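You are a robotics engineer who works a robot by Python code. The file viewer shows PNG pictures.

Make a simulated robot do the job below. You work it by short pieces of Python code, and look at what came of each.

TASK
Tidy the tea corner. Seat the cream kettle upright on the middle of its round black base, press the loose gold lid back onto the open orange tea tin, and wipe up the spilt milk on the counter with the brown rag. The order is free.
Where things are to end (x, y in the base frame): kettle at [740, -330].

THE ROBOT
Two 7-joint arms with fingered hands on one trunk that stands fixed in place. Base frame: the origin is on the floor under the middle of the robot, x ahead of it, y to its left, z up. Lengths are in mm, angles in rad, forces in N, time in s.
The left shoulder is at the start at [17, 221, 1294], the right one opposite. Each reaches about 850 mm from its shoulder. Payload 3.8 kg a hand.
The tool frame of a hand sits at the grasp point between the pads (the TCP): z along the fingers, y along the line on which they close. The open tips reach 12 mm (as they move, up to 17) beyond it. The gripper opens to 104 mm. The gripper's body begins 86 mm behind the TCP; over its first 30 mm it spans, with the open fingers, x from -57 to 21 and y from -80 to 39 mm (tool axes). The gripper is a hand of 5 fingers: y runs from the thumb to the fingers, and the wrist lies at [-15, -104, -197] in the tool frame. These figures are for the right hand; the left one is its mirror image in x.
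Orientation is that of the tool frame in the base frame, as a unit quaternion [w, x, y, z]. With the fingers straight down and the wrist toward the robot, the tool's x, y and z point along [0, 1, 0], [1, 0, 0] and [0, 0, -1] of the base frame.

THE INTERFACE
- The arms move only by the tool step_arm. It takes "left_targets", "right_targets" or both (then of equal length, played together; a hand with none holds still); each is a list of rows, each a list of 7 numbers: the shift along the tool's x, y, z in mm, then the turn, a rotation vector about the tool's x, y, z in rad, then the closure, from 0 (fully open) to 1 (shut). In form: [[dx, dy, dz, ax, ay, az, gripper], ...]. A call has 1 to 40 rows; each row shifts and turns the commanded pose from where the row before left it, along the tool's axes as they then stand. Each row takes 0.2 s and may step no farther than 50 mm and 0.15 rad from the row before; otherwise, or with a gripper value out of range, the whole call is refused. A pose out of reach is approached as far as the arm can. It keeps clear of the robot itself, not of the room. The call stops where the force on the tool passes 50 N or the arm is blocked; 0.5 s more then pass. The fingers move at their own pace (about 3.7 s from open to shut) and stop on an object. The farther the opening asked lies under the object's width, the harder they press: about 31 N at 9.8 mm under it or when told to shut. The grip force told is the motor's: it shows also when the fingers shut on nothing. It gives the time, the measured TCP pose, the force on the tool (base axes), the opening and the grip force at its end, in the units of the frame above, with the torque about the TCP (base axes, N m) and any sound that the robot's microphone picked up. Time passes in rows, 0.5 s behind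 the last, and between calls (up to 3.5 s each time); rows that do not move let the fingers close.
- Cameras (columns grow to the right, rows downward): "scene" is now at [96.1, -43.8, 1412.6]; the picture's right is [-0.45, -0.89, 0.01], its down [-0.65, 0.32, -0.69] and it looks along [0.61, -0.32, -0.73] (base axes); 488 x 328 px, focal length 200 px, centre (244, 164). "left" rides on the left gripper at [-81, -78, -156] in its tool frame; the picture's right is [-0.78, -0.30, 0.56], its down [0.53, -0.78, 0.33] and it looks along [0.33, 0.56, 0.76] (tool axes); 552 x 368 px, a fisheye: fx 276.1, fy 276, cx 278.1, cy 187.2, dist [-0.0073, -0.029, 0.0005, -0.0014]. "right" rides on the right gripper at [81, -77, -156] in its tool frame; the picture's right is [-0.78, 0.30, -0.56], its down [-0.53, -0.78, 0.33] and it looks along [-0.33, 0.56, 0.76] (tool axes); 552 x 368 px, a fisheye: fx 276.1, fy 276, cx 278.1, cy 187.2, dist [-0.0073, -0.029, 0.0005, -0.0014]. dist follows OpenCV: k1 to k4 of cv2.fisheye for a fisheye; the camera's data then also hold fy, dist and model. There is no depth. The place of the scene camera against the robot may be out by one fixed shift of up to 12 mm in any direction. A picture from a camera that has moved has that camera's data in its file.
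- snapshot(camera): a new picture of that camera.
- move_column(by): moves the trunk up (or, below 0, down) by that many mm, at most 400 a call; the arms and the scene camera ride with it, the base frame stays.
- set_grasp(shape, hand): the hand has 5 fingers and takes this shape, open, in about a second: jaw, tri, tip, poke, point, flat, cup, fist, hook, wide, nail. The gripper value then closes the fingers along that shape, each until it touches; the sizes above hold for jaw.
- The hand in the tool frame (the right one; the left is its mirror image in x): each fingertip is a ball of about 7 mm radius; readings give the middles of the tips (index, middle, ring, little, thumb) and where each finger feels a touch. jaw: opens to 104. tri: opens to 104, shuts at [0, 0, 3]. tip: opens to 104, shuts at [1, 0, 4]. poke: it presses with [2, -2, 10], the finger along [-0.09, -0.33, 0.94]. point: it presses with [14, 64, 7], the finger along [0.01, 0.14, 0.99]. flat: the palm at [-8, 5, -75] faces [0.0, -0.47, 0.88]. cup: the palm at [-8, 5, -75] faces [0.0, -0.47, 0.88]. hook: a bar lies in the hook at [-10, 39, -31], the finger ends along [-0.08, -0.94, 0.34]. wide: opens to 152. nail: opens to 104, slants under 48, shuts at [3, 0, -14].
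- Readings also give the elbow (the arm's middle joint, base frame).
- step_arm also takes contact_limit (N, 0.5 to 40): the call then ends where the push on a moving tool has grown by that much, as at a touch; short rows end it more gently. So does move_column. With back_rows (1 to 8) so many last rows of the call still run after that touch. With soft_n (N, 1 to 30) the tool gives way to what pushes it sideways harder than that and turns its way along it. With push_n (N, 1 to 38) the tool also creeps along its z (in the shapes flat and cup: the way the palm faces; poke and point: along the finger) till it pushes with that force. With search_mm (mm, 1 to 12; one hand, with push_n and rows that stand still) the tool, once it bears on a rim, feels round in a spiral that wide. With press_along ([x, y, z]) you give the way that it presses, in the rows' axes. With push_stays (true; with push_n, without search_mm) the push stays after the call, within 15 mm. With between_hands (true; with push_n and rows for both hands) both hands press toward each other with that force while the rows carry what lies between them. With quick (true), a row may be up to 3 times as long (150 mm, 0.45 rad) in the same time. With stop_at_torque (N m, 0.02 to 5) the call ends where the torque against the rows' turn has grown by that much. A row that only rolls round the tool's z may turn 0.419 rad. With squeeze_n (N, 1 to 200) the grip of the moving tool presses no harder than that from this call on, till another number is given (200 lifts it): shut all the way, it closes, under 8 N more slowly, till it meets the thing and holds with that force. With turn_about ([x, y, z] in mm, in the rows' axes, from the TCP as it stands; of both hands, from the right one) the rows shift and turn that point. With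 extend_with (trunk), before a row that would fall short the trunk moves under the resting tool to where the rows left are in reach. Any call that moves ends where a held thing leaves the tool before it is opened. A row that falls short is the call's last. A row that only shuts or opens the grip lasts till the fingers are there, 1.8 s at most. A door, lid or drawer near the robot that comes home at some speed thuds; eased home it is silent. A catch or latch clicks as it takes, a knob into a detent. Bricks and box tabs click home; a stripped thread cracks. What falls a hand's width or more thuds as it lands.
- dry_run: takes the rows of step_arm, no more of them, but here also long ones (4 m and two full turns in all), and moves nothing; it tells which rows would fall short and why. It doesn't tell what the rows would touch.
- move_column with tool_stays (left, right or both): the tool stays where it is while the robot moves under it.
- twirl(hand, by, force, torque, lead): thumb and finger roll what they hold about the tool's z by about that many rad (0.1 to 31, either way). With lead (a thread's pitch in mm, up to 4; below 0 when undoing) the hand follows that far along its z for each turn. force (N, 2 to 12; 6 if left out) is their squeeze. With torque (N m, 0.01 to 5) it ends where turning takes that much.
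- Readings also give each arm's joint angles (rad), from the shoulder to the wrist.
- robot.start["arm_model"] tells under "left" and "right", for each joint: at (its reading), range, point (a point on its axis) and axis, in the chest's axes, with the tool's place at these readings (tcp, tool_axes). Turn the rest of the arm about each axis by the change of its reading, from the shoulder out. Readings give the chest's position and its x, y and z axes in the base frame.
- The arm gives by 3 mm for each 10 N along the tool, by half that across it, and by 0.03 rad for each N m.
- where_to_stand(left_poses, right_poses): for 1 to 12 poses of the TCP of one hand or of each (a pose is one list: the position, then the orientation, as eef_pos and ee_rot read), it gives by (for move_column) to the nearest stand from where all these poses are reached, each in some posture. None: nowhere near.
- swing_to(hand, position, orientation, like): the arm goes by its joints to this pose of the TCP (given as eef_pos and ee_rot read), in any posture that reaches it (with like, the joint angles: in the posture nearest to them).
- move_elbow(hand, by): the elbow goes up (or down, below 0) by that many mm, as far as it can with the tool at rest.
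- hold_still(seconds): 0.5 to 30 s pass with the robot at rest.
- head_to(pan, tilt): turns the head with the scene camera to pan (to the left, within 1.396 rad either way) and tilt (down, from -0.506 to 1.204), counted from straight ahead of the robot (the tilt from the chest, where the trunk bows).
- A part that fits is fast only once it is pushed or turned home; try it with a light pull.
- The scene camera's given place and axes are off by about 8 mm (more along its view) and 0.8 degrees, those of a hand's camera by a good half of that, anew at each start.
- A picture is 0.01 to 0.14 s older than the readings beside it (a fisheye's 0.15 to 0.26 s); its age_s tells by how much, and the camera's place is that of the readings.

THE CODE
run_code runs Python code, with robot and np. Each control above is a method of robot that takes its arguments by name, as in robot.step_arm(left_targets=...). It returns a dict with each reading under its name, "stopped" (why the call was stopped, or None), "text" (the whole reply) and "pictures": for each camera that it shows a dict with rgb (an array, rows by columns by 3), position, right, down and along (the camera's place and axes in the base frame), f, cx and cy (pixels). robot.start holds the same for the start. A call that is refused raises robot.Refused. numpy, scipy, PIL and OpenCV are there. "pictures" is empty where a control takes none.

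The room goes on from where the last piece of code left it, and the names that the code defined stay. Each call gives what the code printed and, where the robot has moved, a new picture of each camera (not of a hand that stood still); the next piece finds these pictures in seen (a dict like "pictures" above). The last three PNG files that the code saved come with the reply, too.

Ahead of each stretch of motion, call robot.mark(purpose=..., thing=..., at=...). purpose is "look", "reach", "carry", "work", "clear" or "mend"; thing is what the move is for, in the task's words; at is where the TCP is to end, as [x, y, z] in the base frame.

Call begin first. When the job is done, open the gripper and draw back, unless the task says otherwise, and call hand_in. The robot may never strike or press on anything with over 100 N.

Request:
begin()

```text
The code runs in /workdir/runs/start0.
time: 0.0
left_eef_pos: [424.4, -72.2, 1234.9]
left_ee_rot: [-0.001, 0.707, 0.707, 0.0]
left_contact_force: [0.2, 0.9, 0.3]
left_ft_torque: [0.02, 0.0, -0.02]
left_opening: 103.5
left_grip_force: 0.0
left_shape: jaw
left_fingertips: [[-6.1, 57.7, 2.9], [12.0, 59.3, 4.6], [28.3, 60.8, 0.3], [42.5, 57.2, -19.0], [0.3, -58.4, 2.8]]
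left_joint angles: [2.454, 0.178, -1.972, 1.792, -1.433, 1.176, -1.597]
left_elbow: [214.1, 247.6, 1507.2]
right_eef_pos: [280.4, -388.7, 1192.6]
right_ee_rot: [0.0, 0.707, 0.707, 0.0]
right_contact_force: [-0.2, 0.0, -0.4]
right_ft_torque: [0.0, -0.03, 0.0]
right_opening: 103.6
right_grip_force: 0.1
right_shape: jaw
right_fingertips: [[5.9, 57.6, 3.1], [-11.2, 58.8, 3.9], [-28.7, 58.6, 0.3], [-43.6, 57.0, -19.7], [0.1, -58.8, 1.9]]
right_joint angles: [-0.555, 0.955, 1.246, 2.48, 1.417, -1.703, 0.314]
right_elbow: [-56.1, -475.6, 1168.7]
trunk travel left (down, up): [-365.0, 91.0]
chest position: [-23.6, -0.7, 1295.0]
chest axes: [[0.9997, 0.0, -0.0234], [0.0, 1.0, 0.0001], [0.0234, -0.0001, 0.9997]]
head pan, tilt: [-0.468, 0.792]
at 0 s; pictures: scene, right, left
```

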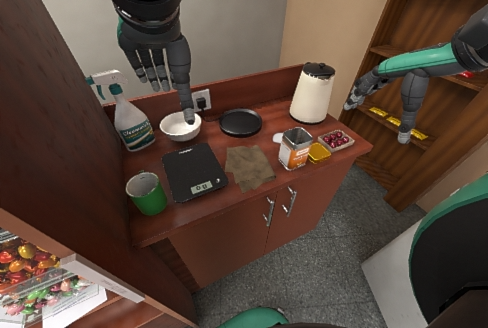

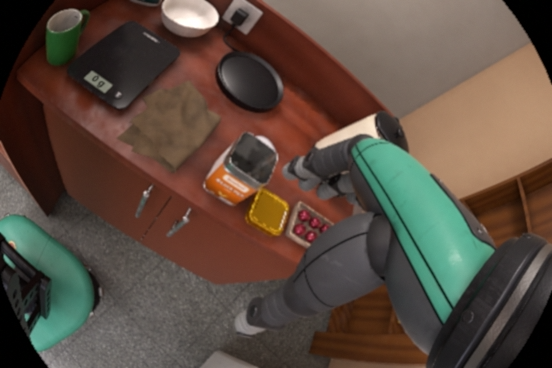

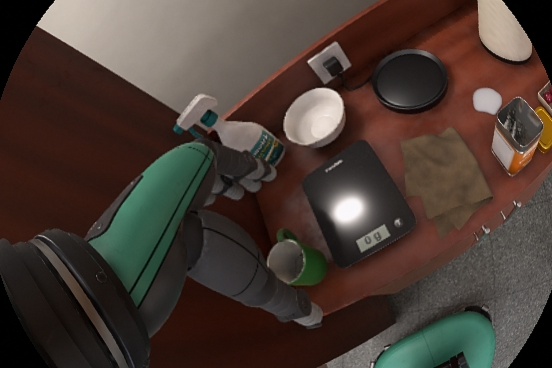

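```python
import numpy as np, cv2, json
from PIL import Image
S=robot.start
print([k for k in S.keys()])
P0=S['pictures']
for k,p in P0.items():
    print(k,{a:(b if a!='rgb' else b.shape) for a,b in p.items()})
print(S['arm_model'])
def up(p,name,s=3,box=None):
    im=p['rgb'] if isinstance(p,dict) else p
    if box: im=im[box[1]:box[3],box[0]:box[2]]
    Image.fromarray(im).resize((int(im.shape[1]*s),int(im.shape[0]*s)),Image.BICUBIC).save(name)
up(P0['scene'],'a.png',5,(100,40,400,240))
up(P0['right'],'b.png',4,(100,0,420,260))
up(P0['left'],'c.png',5,(350,0,552,240))
```

```text
['stopped', 'text', 'time', 'left_eef_pos', 'left_ee_rot', 'left_contact_force', 'left_ft_torque', 'left_opening', 'left_grip_force', 'left_shape', 'left_fingertips', 'left_joint angles', 'left_elbow', 'right_eef_pos', 'right_ee_rot', 'right_contact_force', 'right_ft_torque', 'right_opening', 'right_grip_force', 'right_shape', 'right_fingertips', 'right_joint angles', 'right_elbow', 'trunk travel left (down, up)', 'chest position', 'chest axes', 'head pan, tilt', 'pictures', 'arm_model']
scene {'position': array([  96.1,  -43.8, 1412.6]), 'right': array([-0.4509, -0.8925,  0.0105]), 'down': array([-0.6518,  0.3212, -0.687 ]), 'along': array([ 0.6098, -0.3166, -0.7265]), 'f': 200.2, 'cx': 244.0, 'cy': 164.0, 'age_s': 0.045, 'rgb': (328, 488, 3)}
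right {'position': array([ 203.2, -305.1, 1348.5]), 'right': array([ 0.2954, -0.7761,  0.5572]), 'down': array([-0.7774, -0.5343, -0.332 ]), 'along': array([ 0.5552, -0.3351, -0.7611]), 'f': 276.1, 'cx': 278.1, 'cy': 187.2, 'fy': 276.0, 'dist': array([-0.0073, -0.029 ,  0.0005, -0.0014]), 'model': 'fisheye', 'age_s': 0.238, 'rgb': (368, 552, 3)}
left {'position': array([ 345.8, -152.2, 1391.4]), 'right': array([-0.295 , -0.7761, -0.5574]), 'down': array([-0.7767,  0.5345, -0.3332]), 'along': array([ 0.5565,  0.3346, -0.7605]), 'f': 276.1, 'cx': 278.1, 'cy': 187.2, 'fy': 276.0, 'dist': array([-0.0073, -0.029 ,  0.0005, -0.0014]), 'model': 'fisheye', 'age_s': 0.256, 'rgb': (368, 552, 3)}
{'left': {'at': [2.45341, 0.17785, -1.97275, 1.79245, -1.43274, 1.17548, -1.5975], 'range': [[-1.15192, 2.96706], [-0.40143, 2.56563], [-2.56563, 2.56563], [0.03491, 2.51327], [-2.86234, 2.86234], [-2.00713, 2.00713], [-3.00197, 3.00197]], 'point': [[39.9, 152.2, 0.2], [39.9, 221.3, 0.2], [94.6, 236.8, 66.8], [234.4, 246.2, 218.6], [282.2, 148.6, 209.7], [339.8, -57.2, 145.7], [373.9, -57.2, 102.6]], 'axis': [[0.0, -1.0, 0.0001], [-0.7724, 0.0001, 0.6351], [-0.6251, -0.1771, -0.7602], [0.6669, 0.3849, -0.638], [-0.2583, 0.9226, 0.2866], [0.784, 0.0268, 0.6201], [-0.6204, 0.0, 0.7843]], 'slides': [False, False, False, False, False, False, False], 'tcp': [448.8, -72.2, -49.0], 'tool_axes': [[-0.0001, 1.0, -0.0001], [0.9997, 0.0001, 0.0234], [0.0234, -0.0001, -0.9997]]}, 'right': {'at': [-0.55484, 0.95382, 1.24529, 2.47976, 1.41791, -1.70327, 0.31451], 'range': [[-1.15192, 2.96706], [-0.40143, 2.56563], [-2.56563, 2.56563], [0.03491, 2.51327], [-2.86234, 2.86234], [-2.00713, 2.00713], [-3.00197, 3.00197]], 'point': [[39.9, -151.9, 0.3], [39.9, -220.9, 0.3], [13.2, -292.4, -42.8], [-29.1, -475.4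, -128.8], [50.3, -470.8, -54.2], [196.9, -402.4, 99.3], [231.0, -402.4, 56.2]], 'axis': [[0.0, -1.0, 0.0001], [-0.85, 0.0001, 0.5268], [-0.3048, -0.8157, -0.4916], [-0.668, -0.1849, 0.7208], [0.6576, 0.3067, 0.6881], [0.2425, -0.9509, 0.1921], [0.6202, -0.0003, -0.7845]], 'slides': [False, False, False, False, False, False, False], 'tcp': [305.9, -387.5, -95.5], 'tool_axes': [[0.0002, 1.0, -0.0002], [0.9997, -0.0002, 0.0232], [0.0232, -0.0002, -0.9997]]}}
at 0 s; pictures: a.png, b.png, c.png
```

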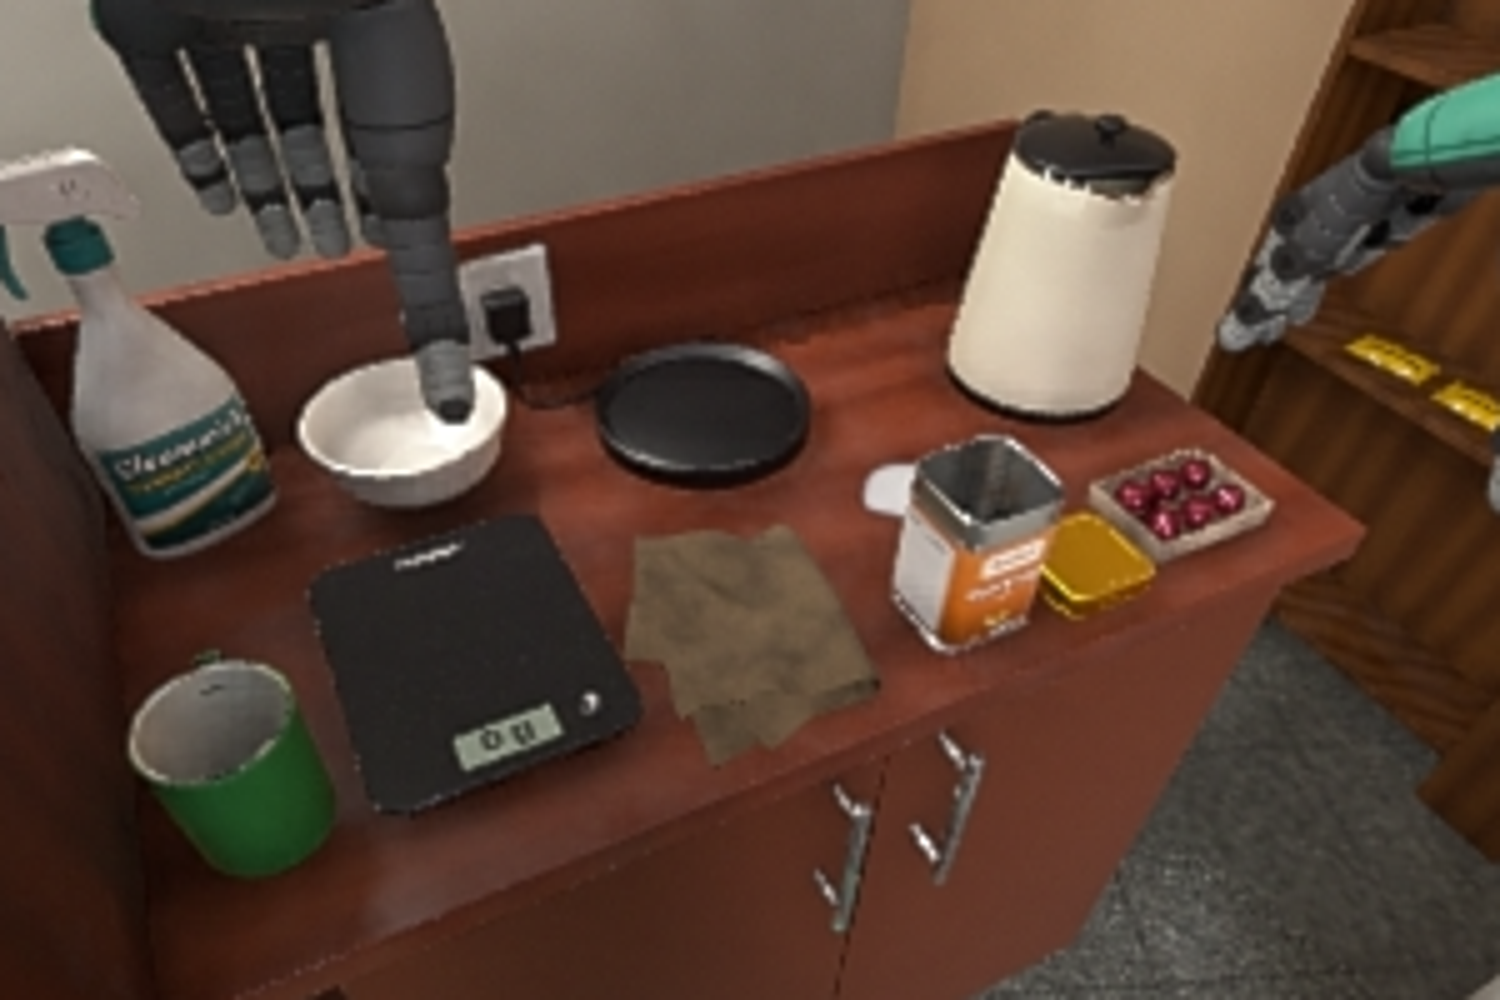

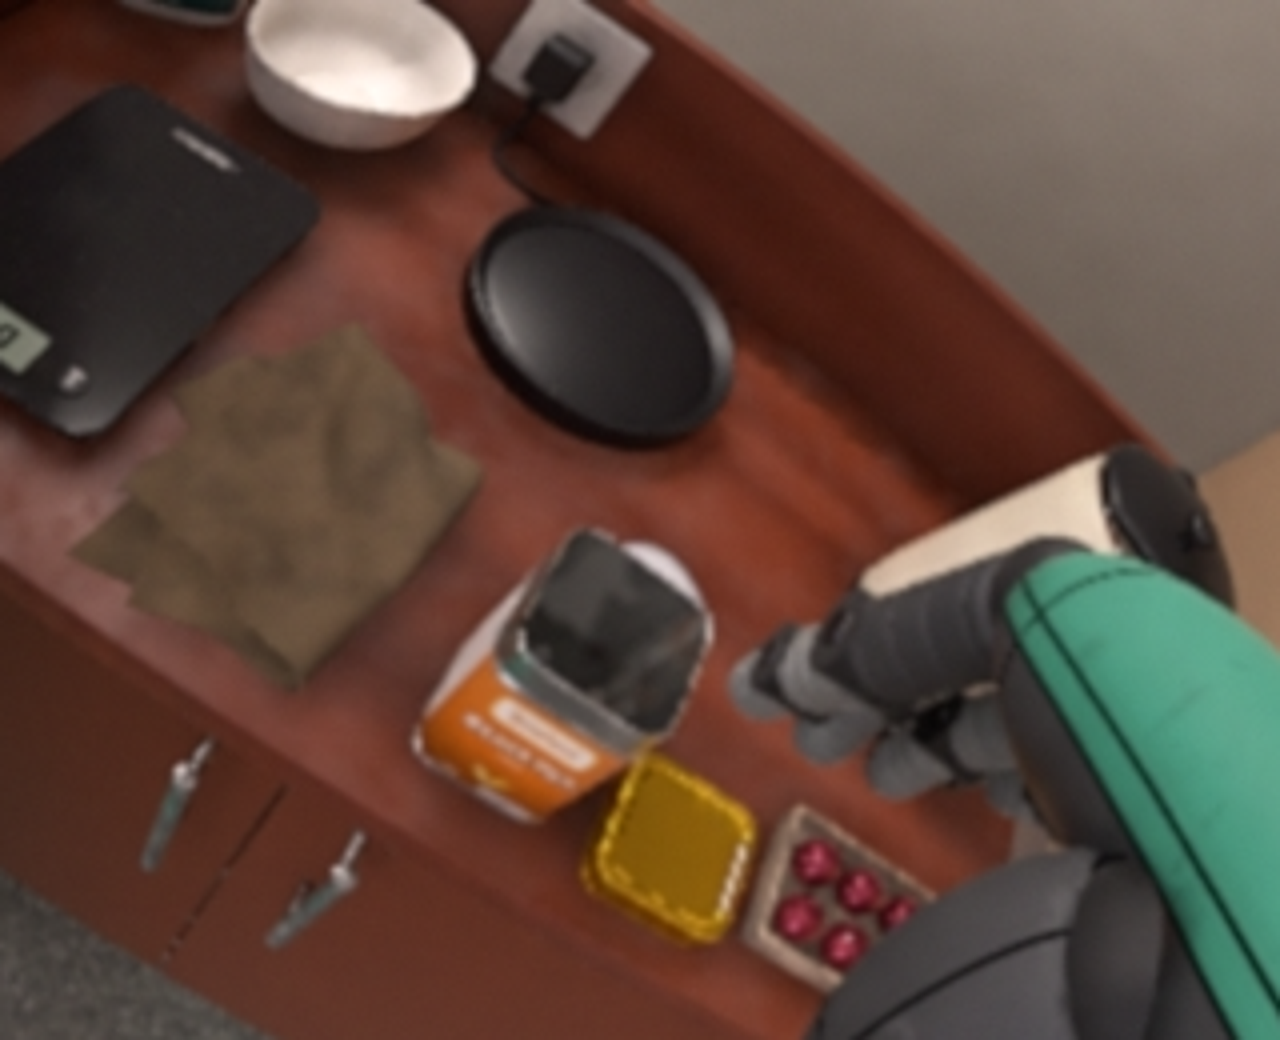

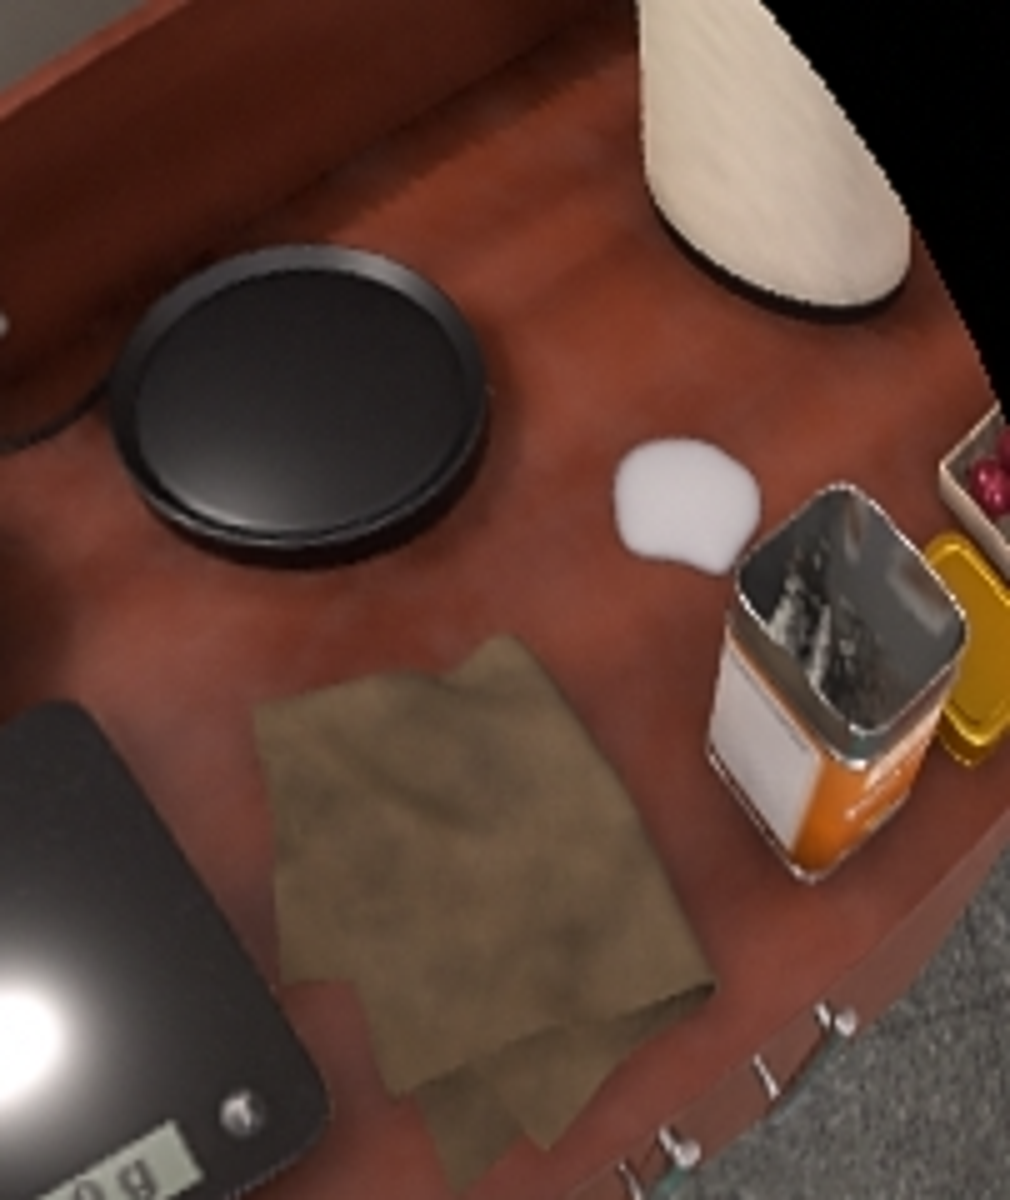

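```python
from scipy.spatial.transform import Rotation as Rot
from scipy.optimize import least_squares
np.set_printoptions(precision=2,suppress=True,linewidth=160)
def camR(p):
    M=np.array([p['right'],p['down'],p['along']],float).T
    u,s,vt=np.linalg.svd(M); return u@vt
def ray(p,u,v):
    x=(u-p['cx'])/p['f']; y=(v-p['cy'])/p.get('fy',p['f'])
    if p.get('model')=='fisheye':
        td=np.hypot(x,y); k=p['dist']; t=td
        for _ in range(20):
            f=t*(1+k[0]*t**2+k[1]*t**4+k[2]*t**6+k[3]*t**8)-td
            df=1+3*k[0]*t**2+5*k[1]*t**4+7*k[2]*t**6+9*k[3]*t**8
            t-=f/df
        d=np.array([x/td*np.sin(t),y/td*np.sin(t),np.cos(t)]) if td>1e-9 else np.array([0,0,1.])
    else:
        d=np.array([x,y,1.]); d/=np.linalg.norm(d)
    return np.array(p['position'],float),camR(p)@d
def proj(p,X):
    X=np.atleast_2d(np.array(X,float))
    c=(X-p['position'])@camR(p)
    if p.get('model')=='fisheye':
        r=np.hypot(c[:,0],c[:,1])+1e-12; t=np.arctan2(r,c[:,2]); k=p['dist']
        t=np.minimum(t,1.45)
        td=t*(1+k[0]*t**2+k[1]*t**4+k[2]*t**6+k[3]*t**8)
        return np.c_[p['cx']+p['f']*td*c[:,0]/r,p['cy']+p['fy']*td*c[:,1]/r]
    return np.c_[p['cx']+p['f']*c[:,0]/c[:,2],p['cy']+p['f']*c[:,1]/c[:,2]]
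def onz(p,u,v,z):
    o,d=ray(p,u,v); return o+d*(z-o[2])/d[2]
def tri(obs):
    A=np.zeros((3,3));b=np.zeros(3);rs=[]
    for p,u,v in obs:
        o,d=ray(p,u,v);M=np.eye(3)-np.outer(d,d);A+=M;b+=M@o;rs.append((o,M))
    X=np.linalg.solve(A,b)
    return X,[round(float(np.linalg.norm(M@(X-o))),1) for o,M in rs]
def avgshot(cam,n=8):
    ims=[]
    for i in range(n):
        p=robot.snapshot(camera=cam)['pictures'][cam]; ims.append(p['rgb'].astype(float))
    p=dict(p); p['rgb']=np.clip(np.mean(ims,0)+.5,0,255).astype(np.uint8); return p
A0={c:avgshot(c) for c in ['scene','right','left']}
for c in A0: print(A0[c]['position'],A0[c]['along'])
sc=lambda x,y:(A0['scene'],100+x/5-.5,40+y/5-.5)
ri=lambda x,y:(A0['right'],100+x/4-.5,y/4-.5)
le=lambda x,y:(A0['left'],350+x/5-.5,y/5-.5)
pts={'ragFR':[sc(880,686),ri(297,688),le(716,988)],
'ragFL':[sc(715,768),ri(72,552),le(458,1192)],
'ragBR':[sc(785,523),ri(484,468),le(507,632)],
'ragBL':[sc(635,537),ri(355,322),le(251,710)],
'button':[sc(590,703),ri(73,380),le(242,1113)],
'base':[sc(703,405),ri(600,320),le(298,398)],
'tintop':[sc(988,483),ri(615,635),le(851,610)],
'knob':[sc(1109,125),ri(1198,530)],
'lid':[sc(1095,557),ri(675,845)],
}
for k,o in pts.items(): print(k,*tri(o))
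up(A0['scene'],'a.png',10,(270,50,380,180))
up(A0['right'],'b.png',8,(290,90,430,200))
```

```text
[  96.1  -43.8 1412.6] [ 0.61 -0.32 -0.73]
[ 203.2 -305.1 1348.5] [ 0.56 -0.34 -0.76]
[ 345.8 -152.2 1391.4] [ 0.56  0.33 -0.76]
ragFR [ 414.31 -305.87  930.88] [13.1, 3.5, 11.1]
ragFL [ 410.33 -190.3   924.02] [11.9, 3.7, 10.0]
ragBR [ 560.2  -319.47  945.65] [12.4, 2.7, 11.6]
ragBL [ 594.88 -221.2   943.4 ] [10.2, 3.8, 10.8]
button [ 469.96 -139.46  944.31] [8.9, 3.3, 8.9]
base [ 691.9  -321.16  958.86] [11.3, 5.2, 12.6]
tintop [ 457.44 -394.76 1026.67] [15.6, 3.2, 13.2]
knob [ 562.48 -548.87 1175.77] [2.6, 2.6]
lid [ 404.95 -460.25  992.92] [7.3, 7.3]
at 0 s; pictures: a.png, b.png
```

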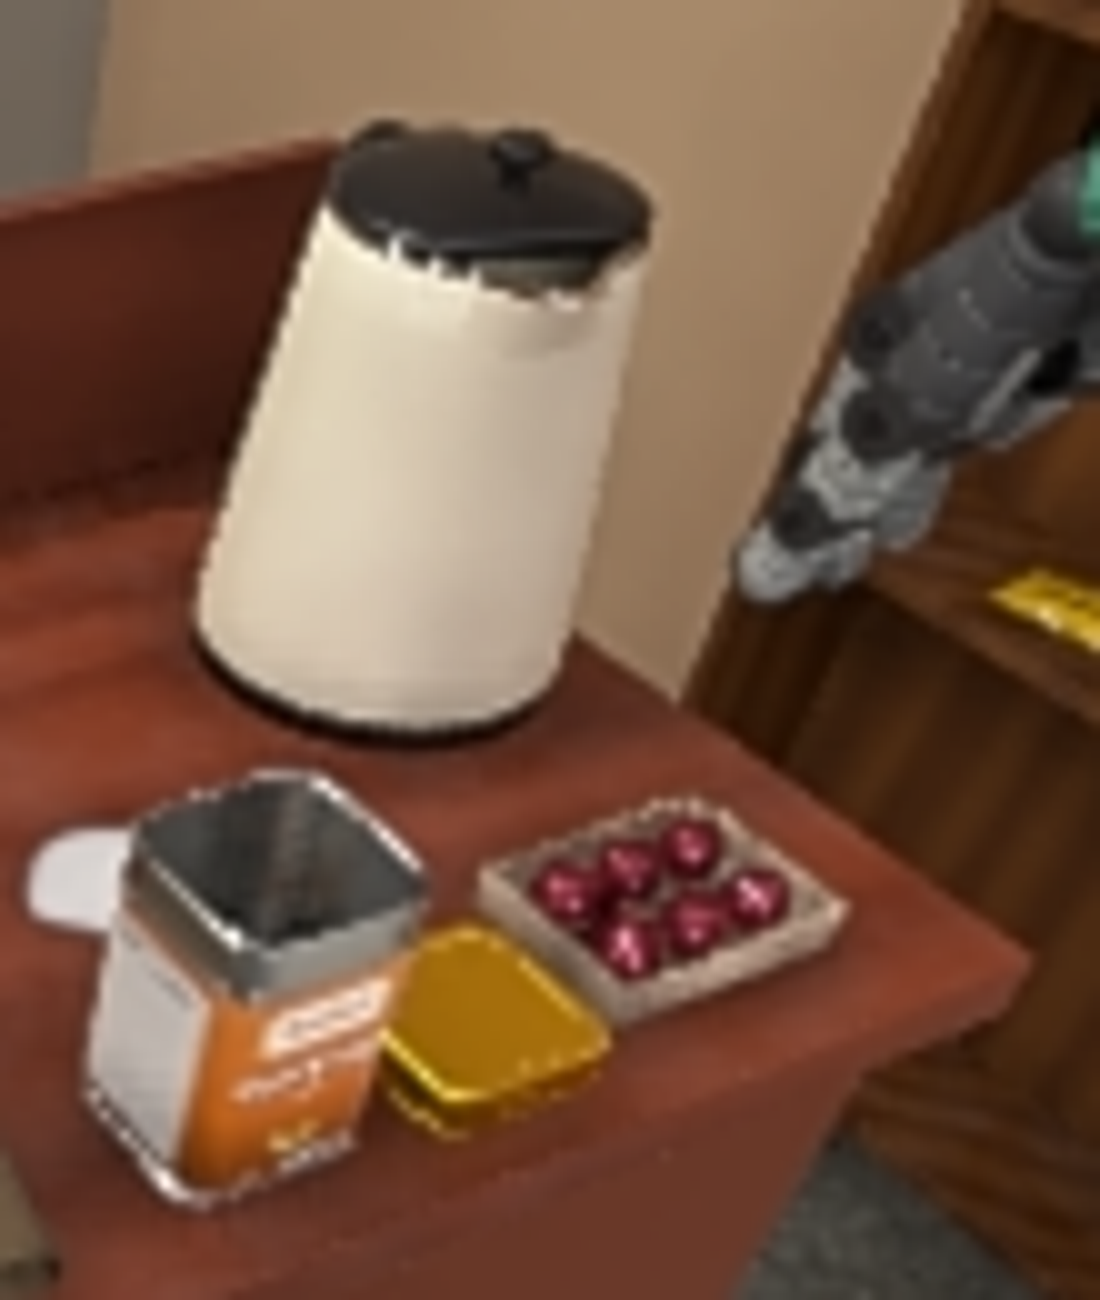

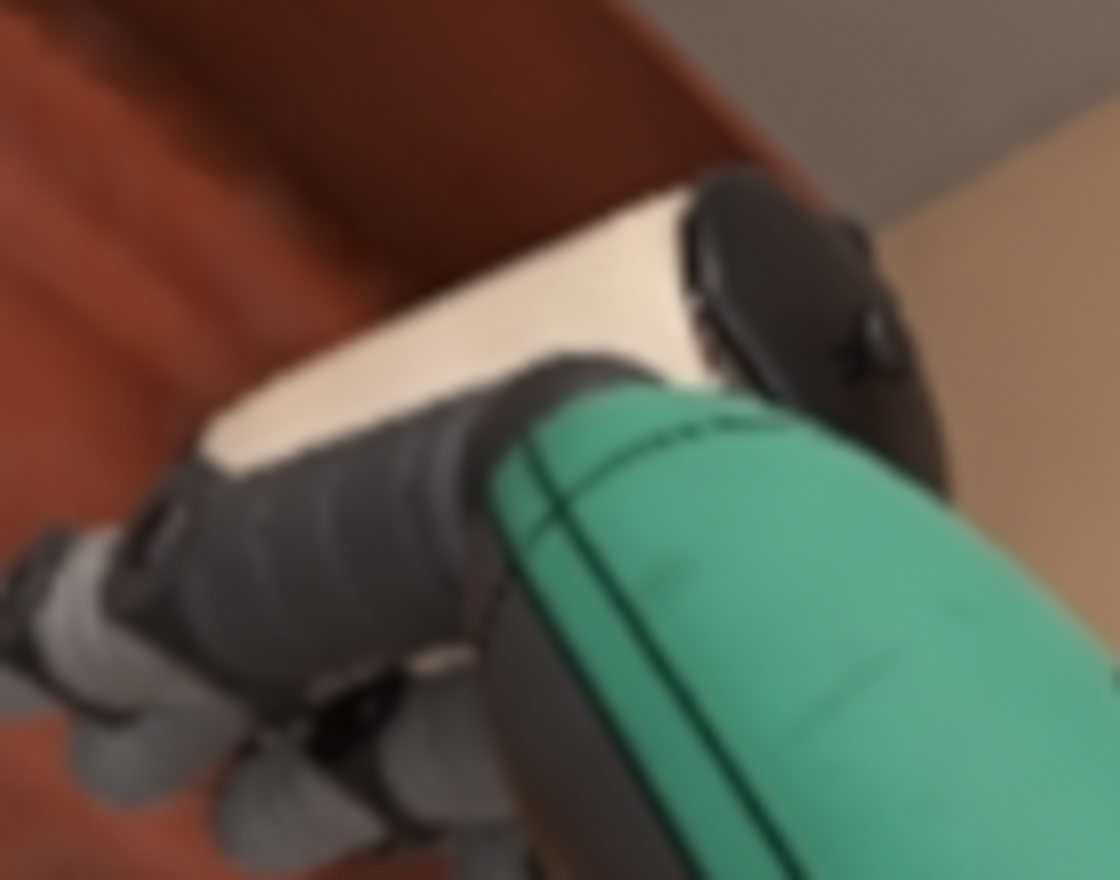

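```python
for k,o in pts.items():
    if len(o)==3: print(k,*tri(o[1:]),'|',*tri(o[:2]),'|',*tri([o[0],o[2]]))
def Rq(q): return Rot.from_quat([q[1],q[2],q[3],q[0]]).as_matrix()
def qR(R):
    q=Rot.from_matrix(R).as_quat(); return [float(q[3]),float(q[0]),float(q[1]),float(q[2])]
def tipsW(r,h): return np.array(r[h+'_eef_pos'])+np.array(r[h+'_fingertips'])@Rq(r[h+'_ee_rot']).T
from PIL import ImageDraw
def show(p,name,s=3,box=None,pts=None,lines=None,grid=0,gamma=1):
    im=p['rgb']
    if gamma!=1: im=(255*(im/255.)**gamma).astype(np.uint8)
    if box is None: box=(0,0,im.shape[1],im.shape[0])
    im=im[box[1]:box[3],box[0]:box[2]]
    I=Image.fromarray(im).resize((int(im.shape[1]*s),int(im.shape[0]*s)),Image.BICUBIC)
    D=ImageDraw.Draw(I)
    T=lambda uv:(uv-np.array(box[:2])+.5)*s
    if pts is not None:
        for u,v in T(proj(p,pts)): D.ellipse([u-3,v-3,u+3,v+3],outline=(255,0,255),width=2)
    for L in (lines or []):
        D.line([tuple(x) for x in T(proj(p,L))],fill=(0,255,255),width=1)
    if name: I.save(name)
    return I
tp=np.r_[tipsW(S,'left'),tipsW(S,'right')]
show(A0['scene'],'a.png',5,(120,40,440,160),tp)
show(A0['right'],'b.png',5,(200,130,400,350),tp)
show(A0['left'],'c.png',5,(170,130,370,350),tp)
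```

```text
ragFR [ 424.68 -303.39  910.41] [1.5, 1.5] | [ 396.41 -303.53  955.71] [3.9, 3.9] | [ 419.36 -312.69  919.15] [11.7, 11.7]
ragFL [ 419.07 -183.78  908.34] [2.4, 2.4] | [ 395.86 -193.27  942.62] [4.3, 4.3] | [ 415.52 -194.37  911.23] [10.4, 10.4]
ragBR [ 579.3  -318.69  921.64] [0.5, 0.5] | [ 534.81 -317.07  968.88] [1.8, 1.8] | [ 565.59 -323.47  939.76] [11.9, 11.9]
ragBL [ 616.64 -215.87  917.21] [1.6, 1.6] | [ 573.79 -223.95  959.86] [0.4, 0.4] | [ 597.32 -222.2   943.23] [10.3, 10.3]
button [ 480.82 -131.34  925.68] [2.1, 2.1] | [ 456.39 -144.    957.76] [1.5, 1.5] | [ 473.87 -140.88  939.67] [8.6, 8.6]
base [ 726.86 -323.06  923.98] [0.2, 0.2] | [ 664.11 -320.52  977.94] [2.5, 2.5] | [ 680.38 -314.75  973.71] [11.4, 11.4]
tintop [ 471.95 -396.62 1006.19] [0.4, 0.4] | [ 428.57 -383.24 1057.35] [2.8, 2.8] | [ 463.91 -404.59 1016.39] [14.1, 14.1]
at 0 s; pictures: a.png, b.png, c.png
```

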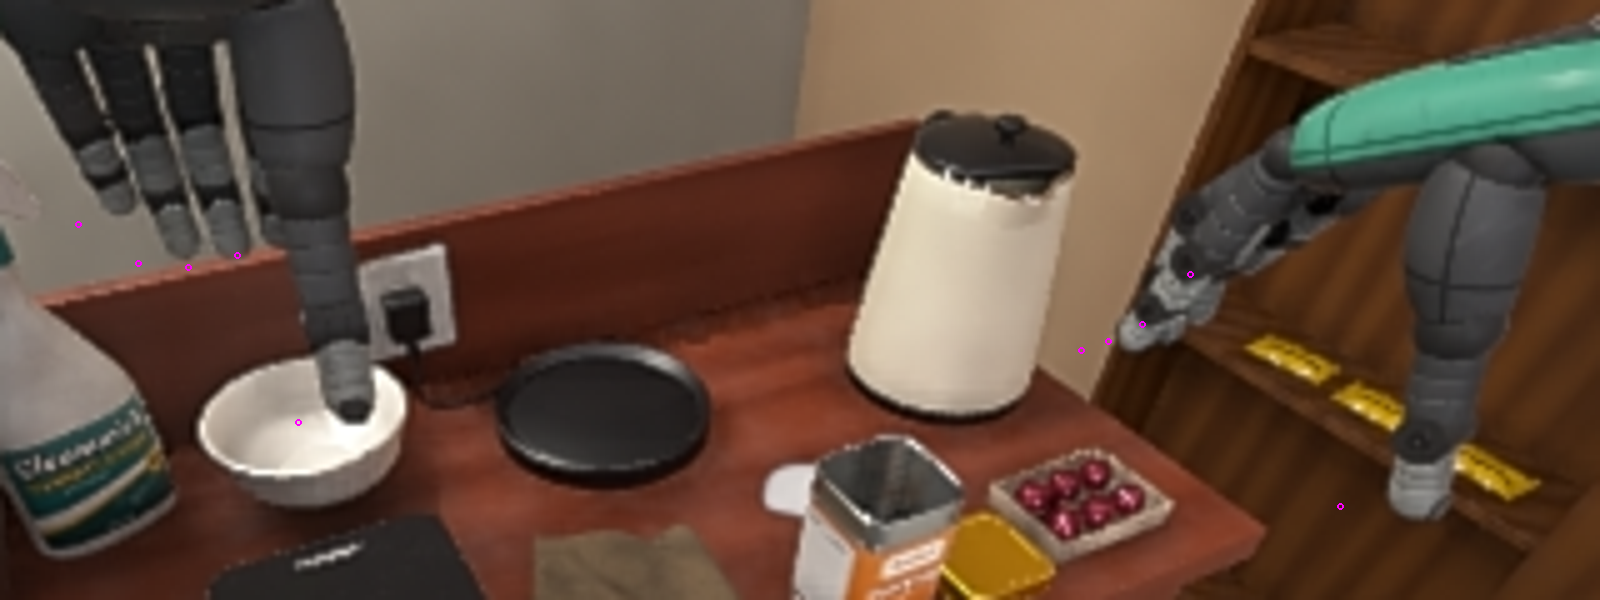

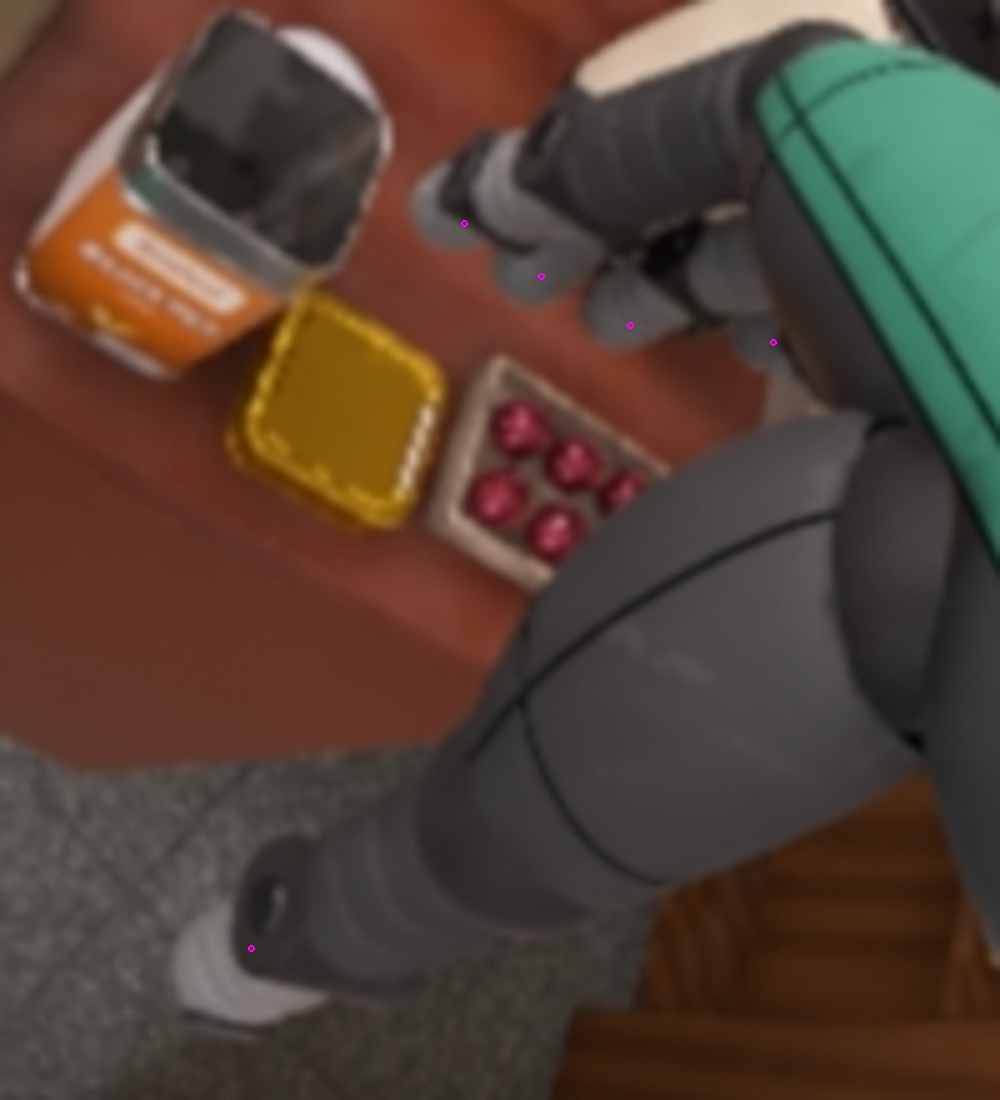

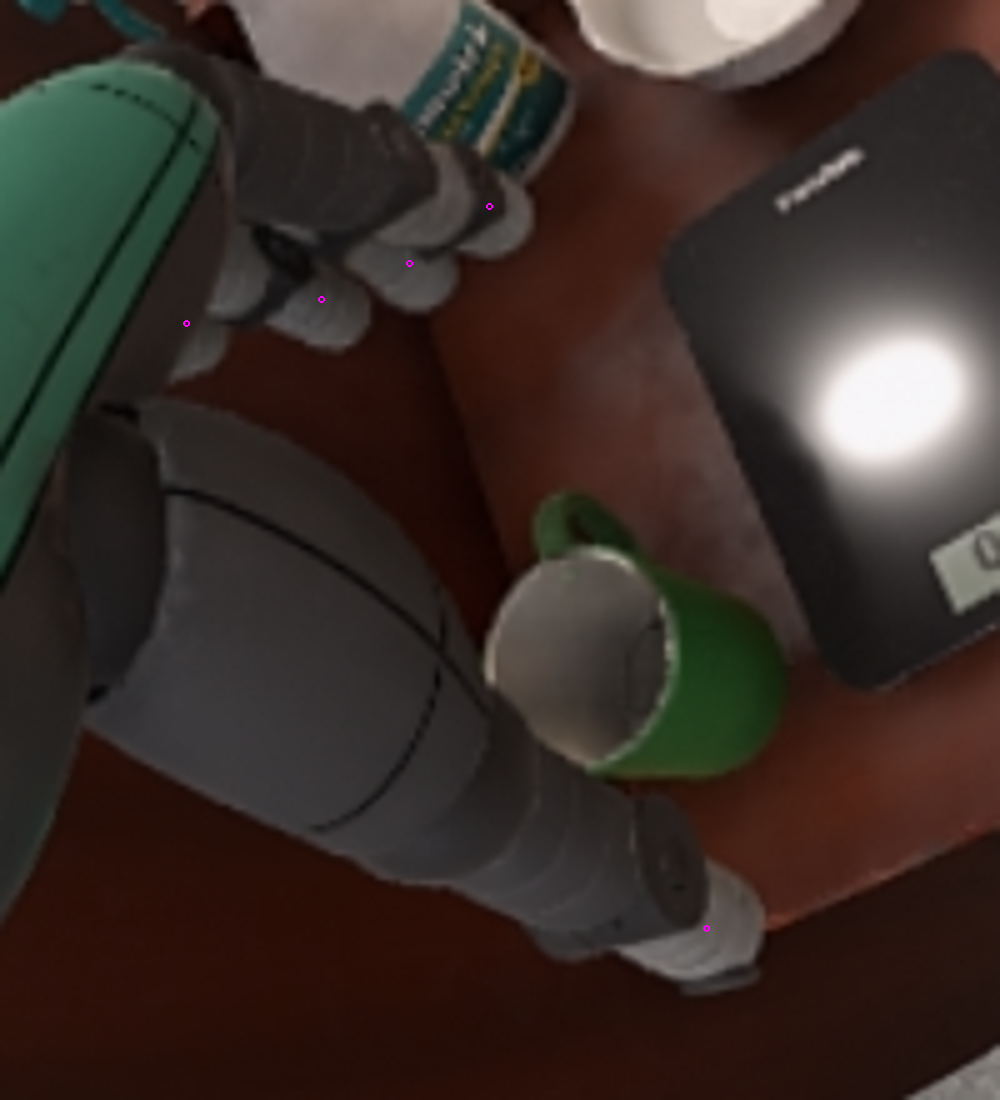

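```python
show(A0['scene'],'a.png',7,(115,80,325,240),gamma=.8)
show(A0['right'],'b.png',5,(10,0,310,260),gamma=.8)
show(A0['left'],'c.png',5,(255,30,552,310),gamma=.8)
```

```text
at 0 s; pictures: a.png, b.png, c.png
```

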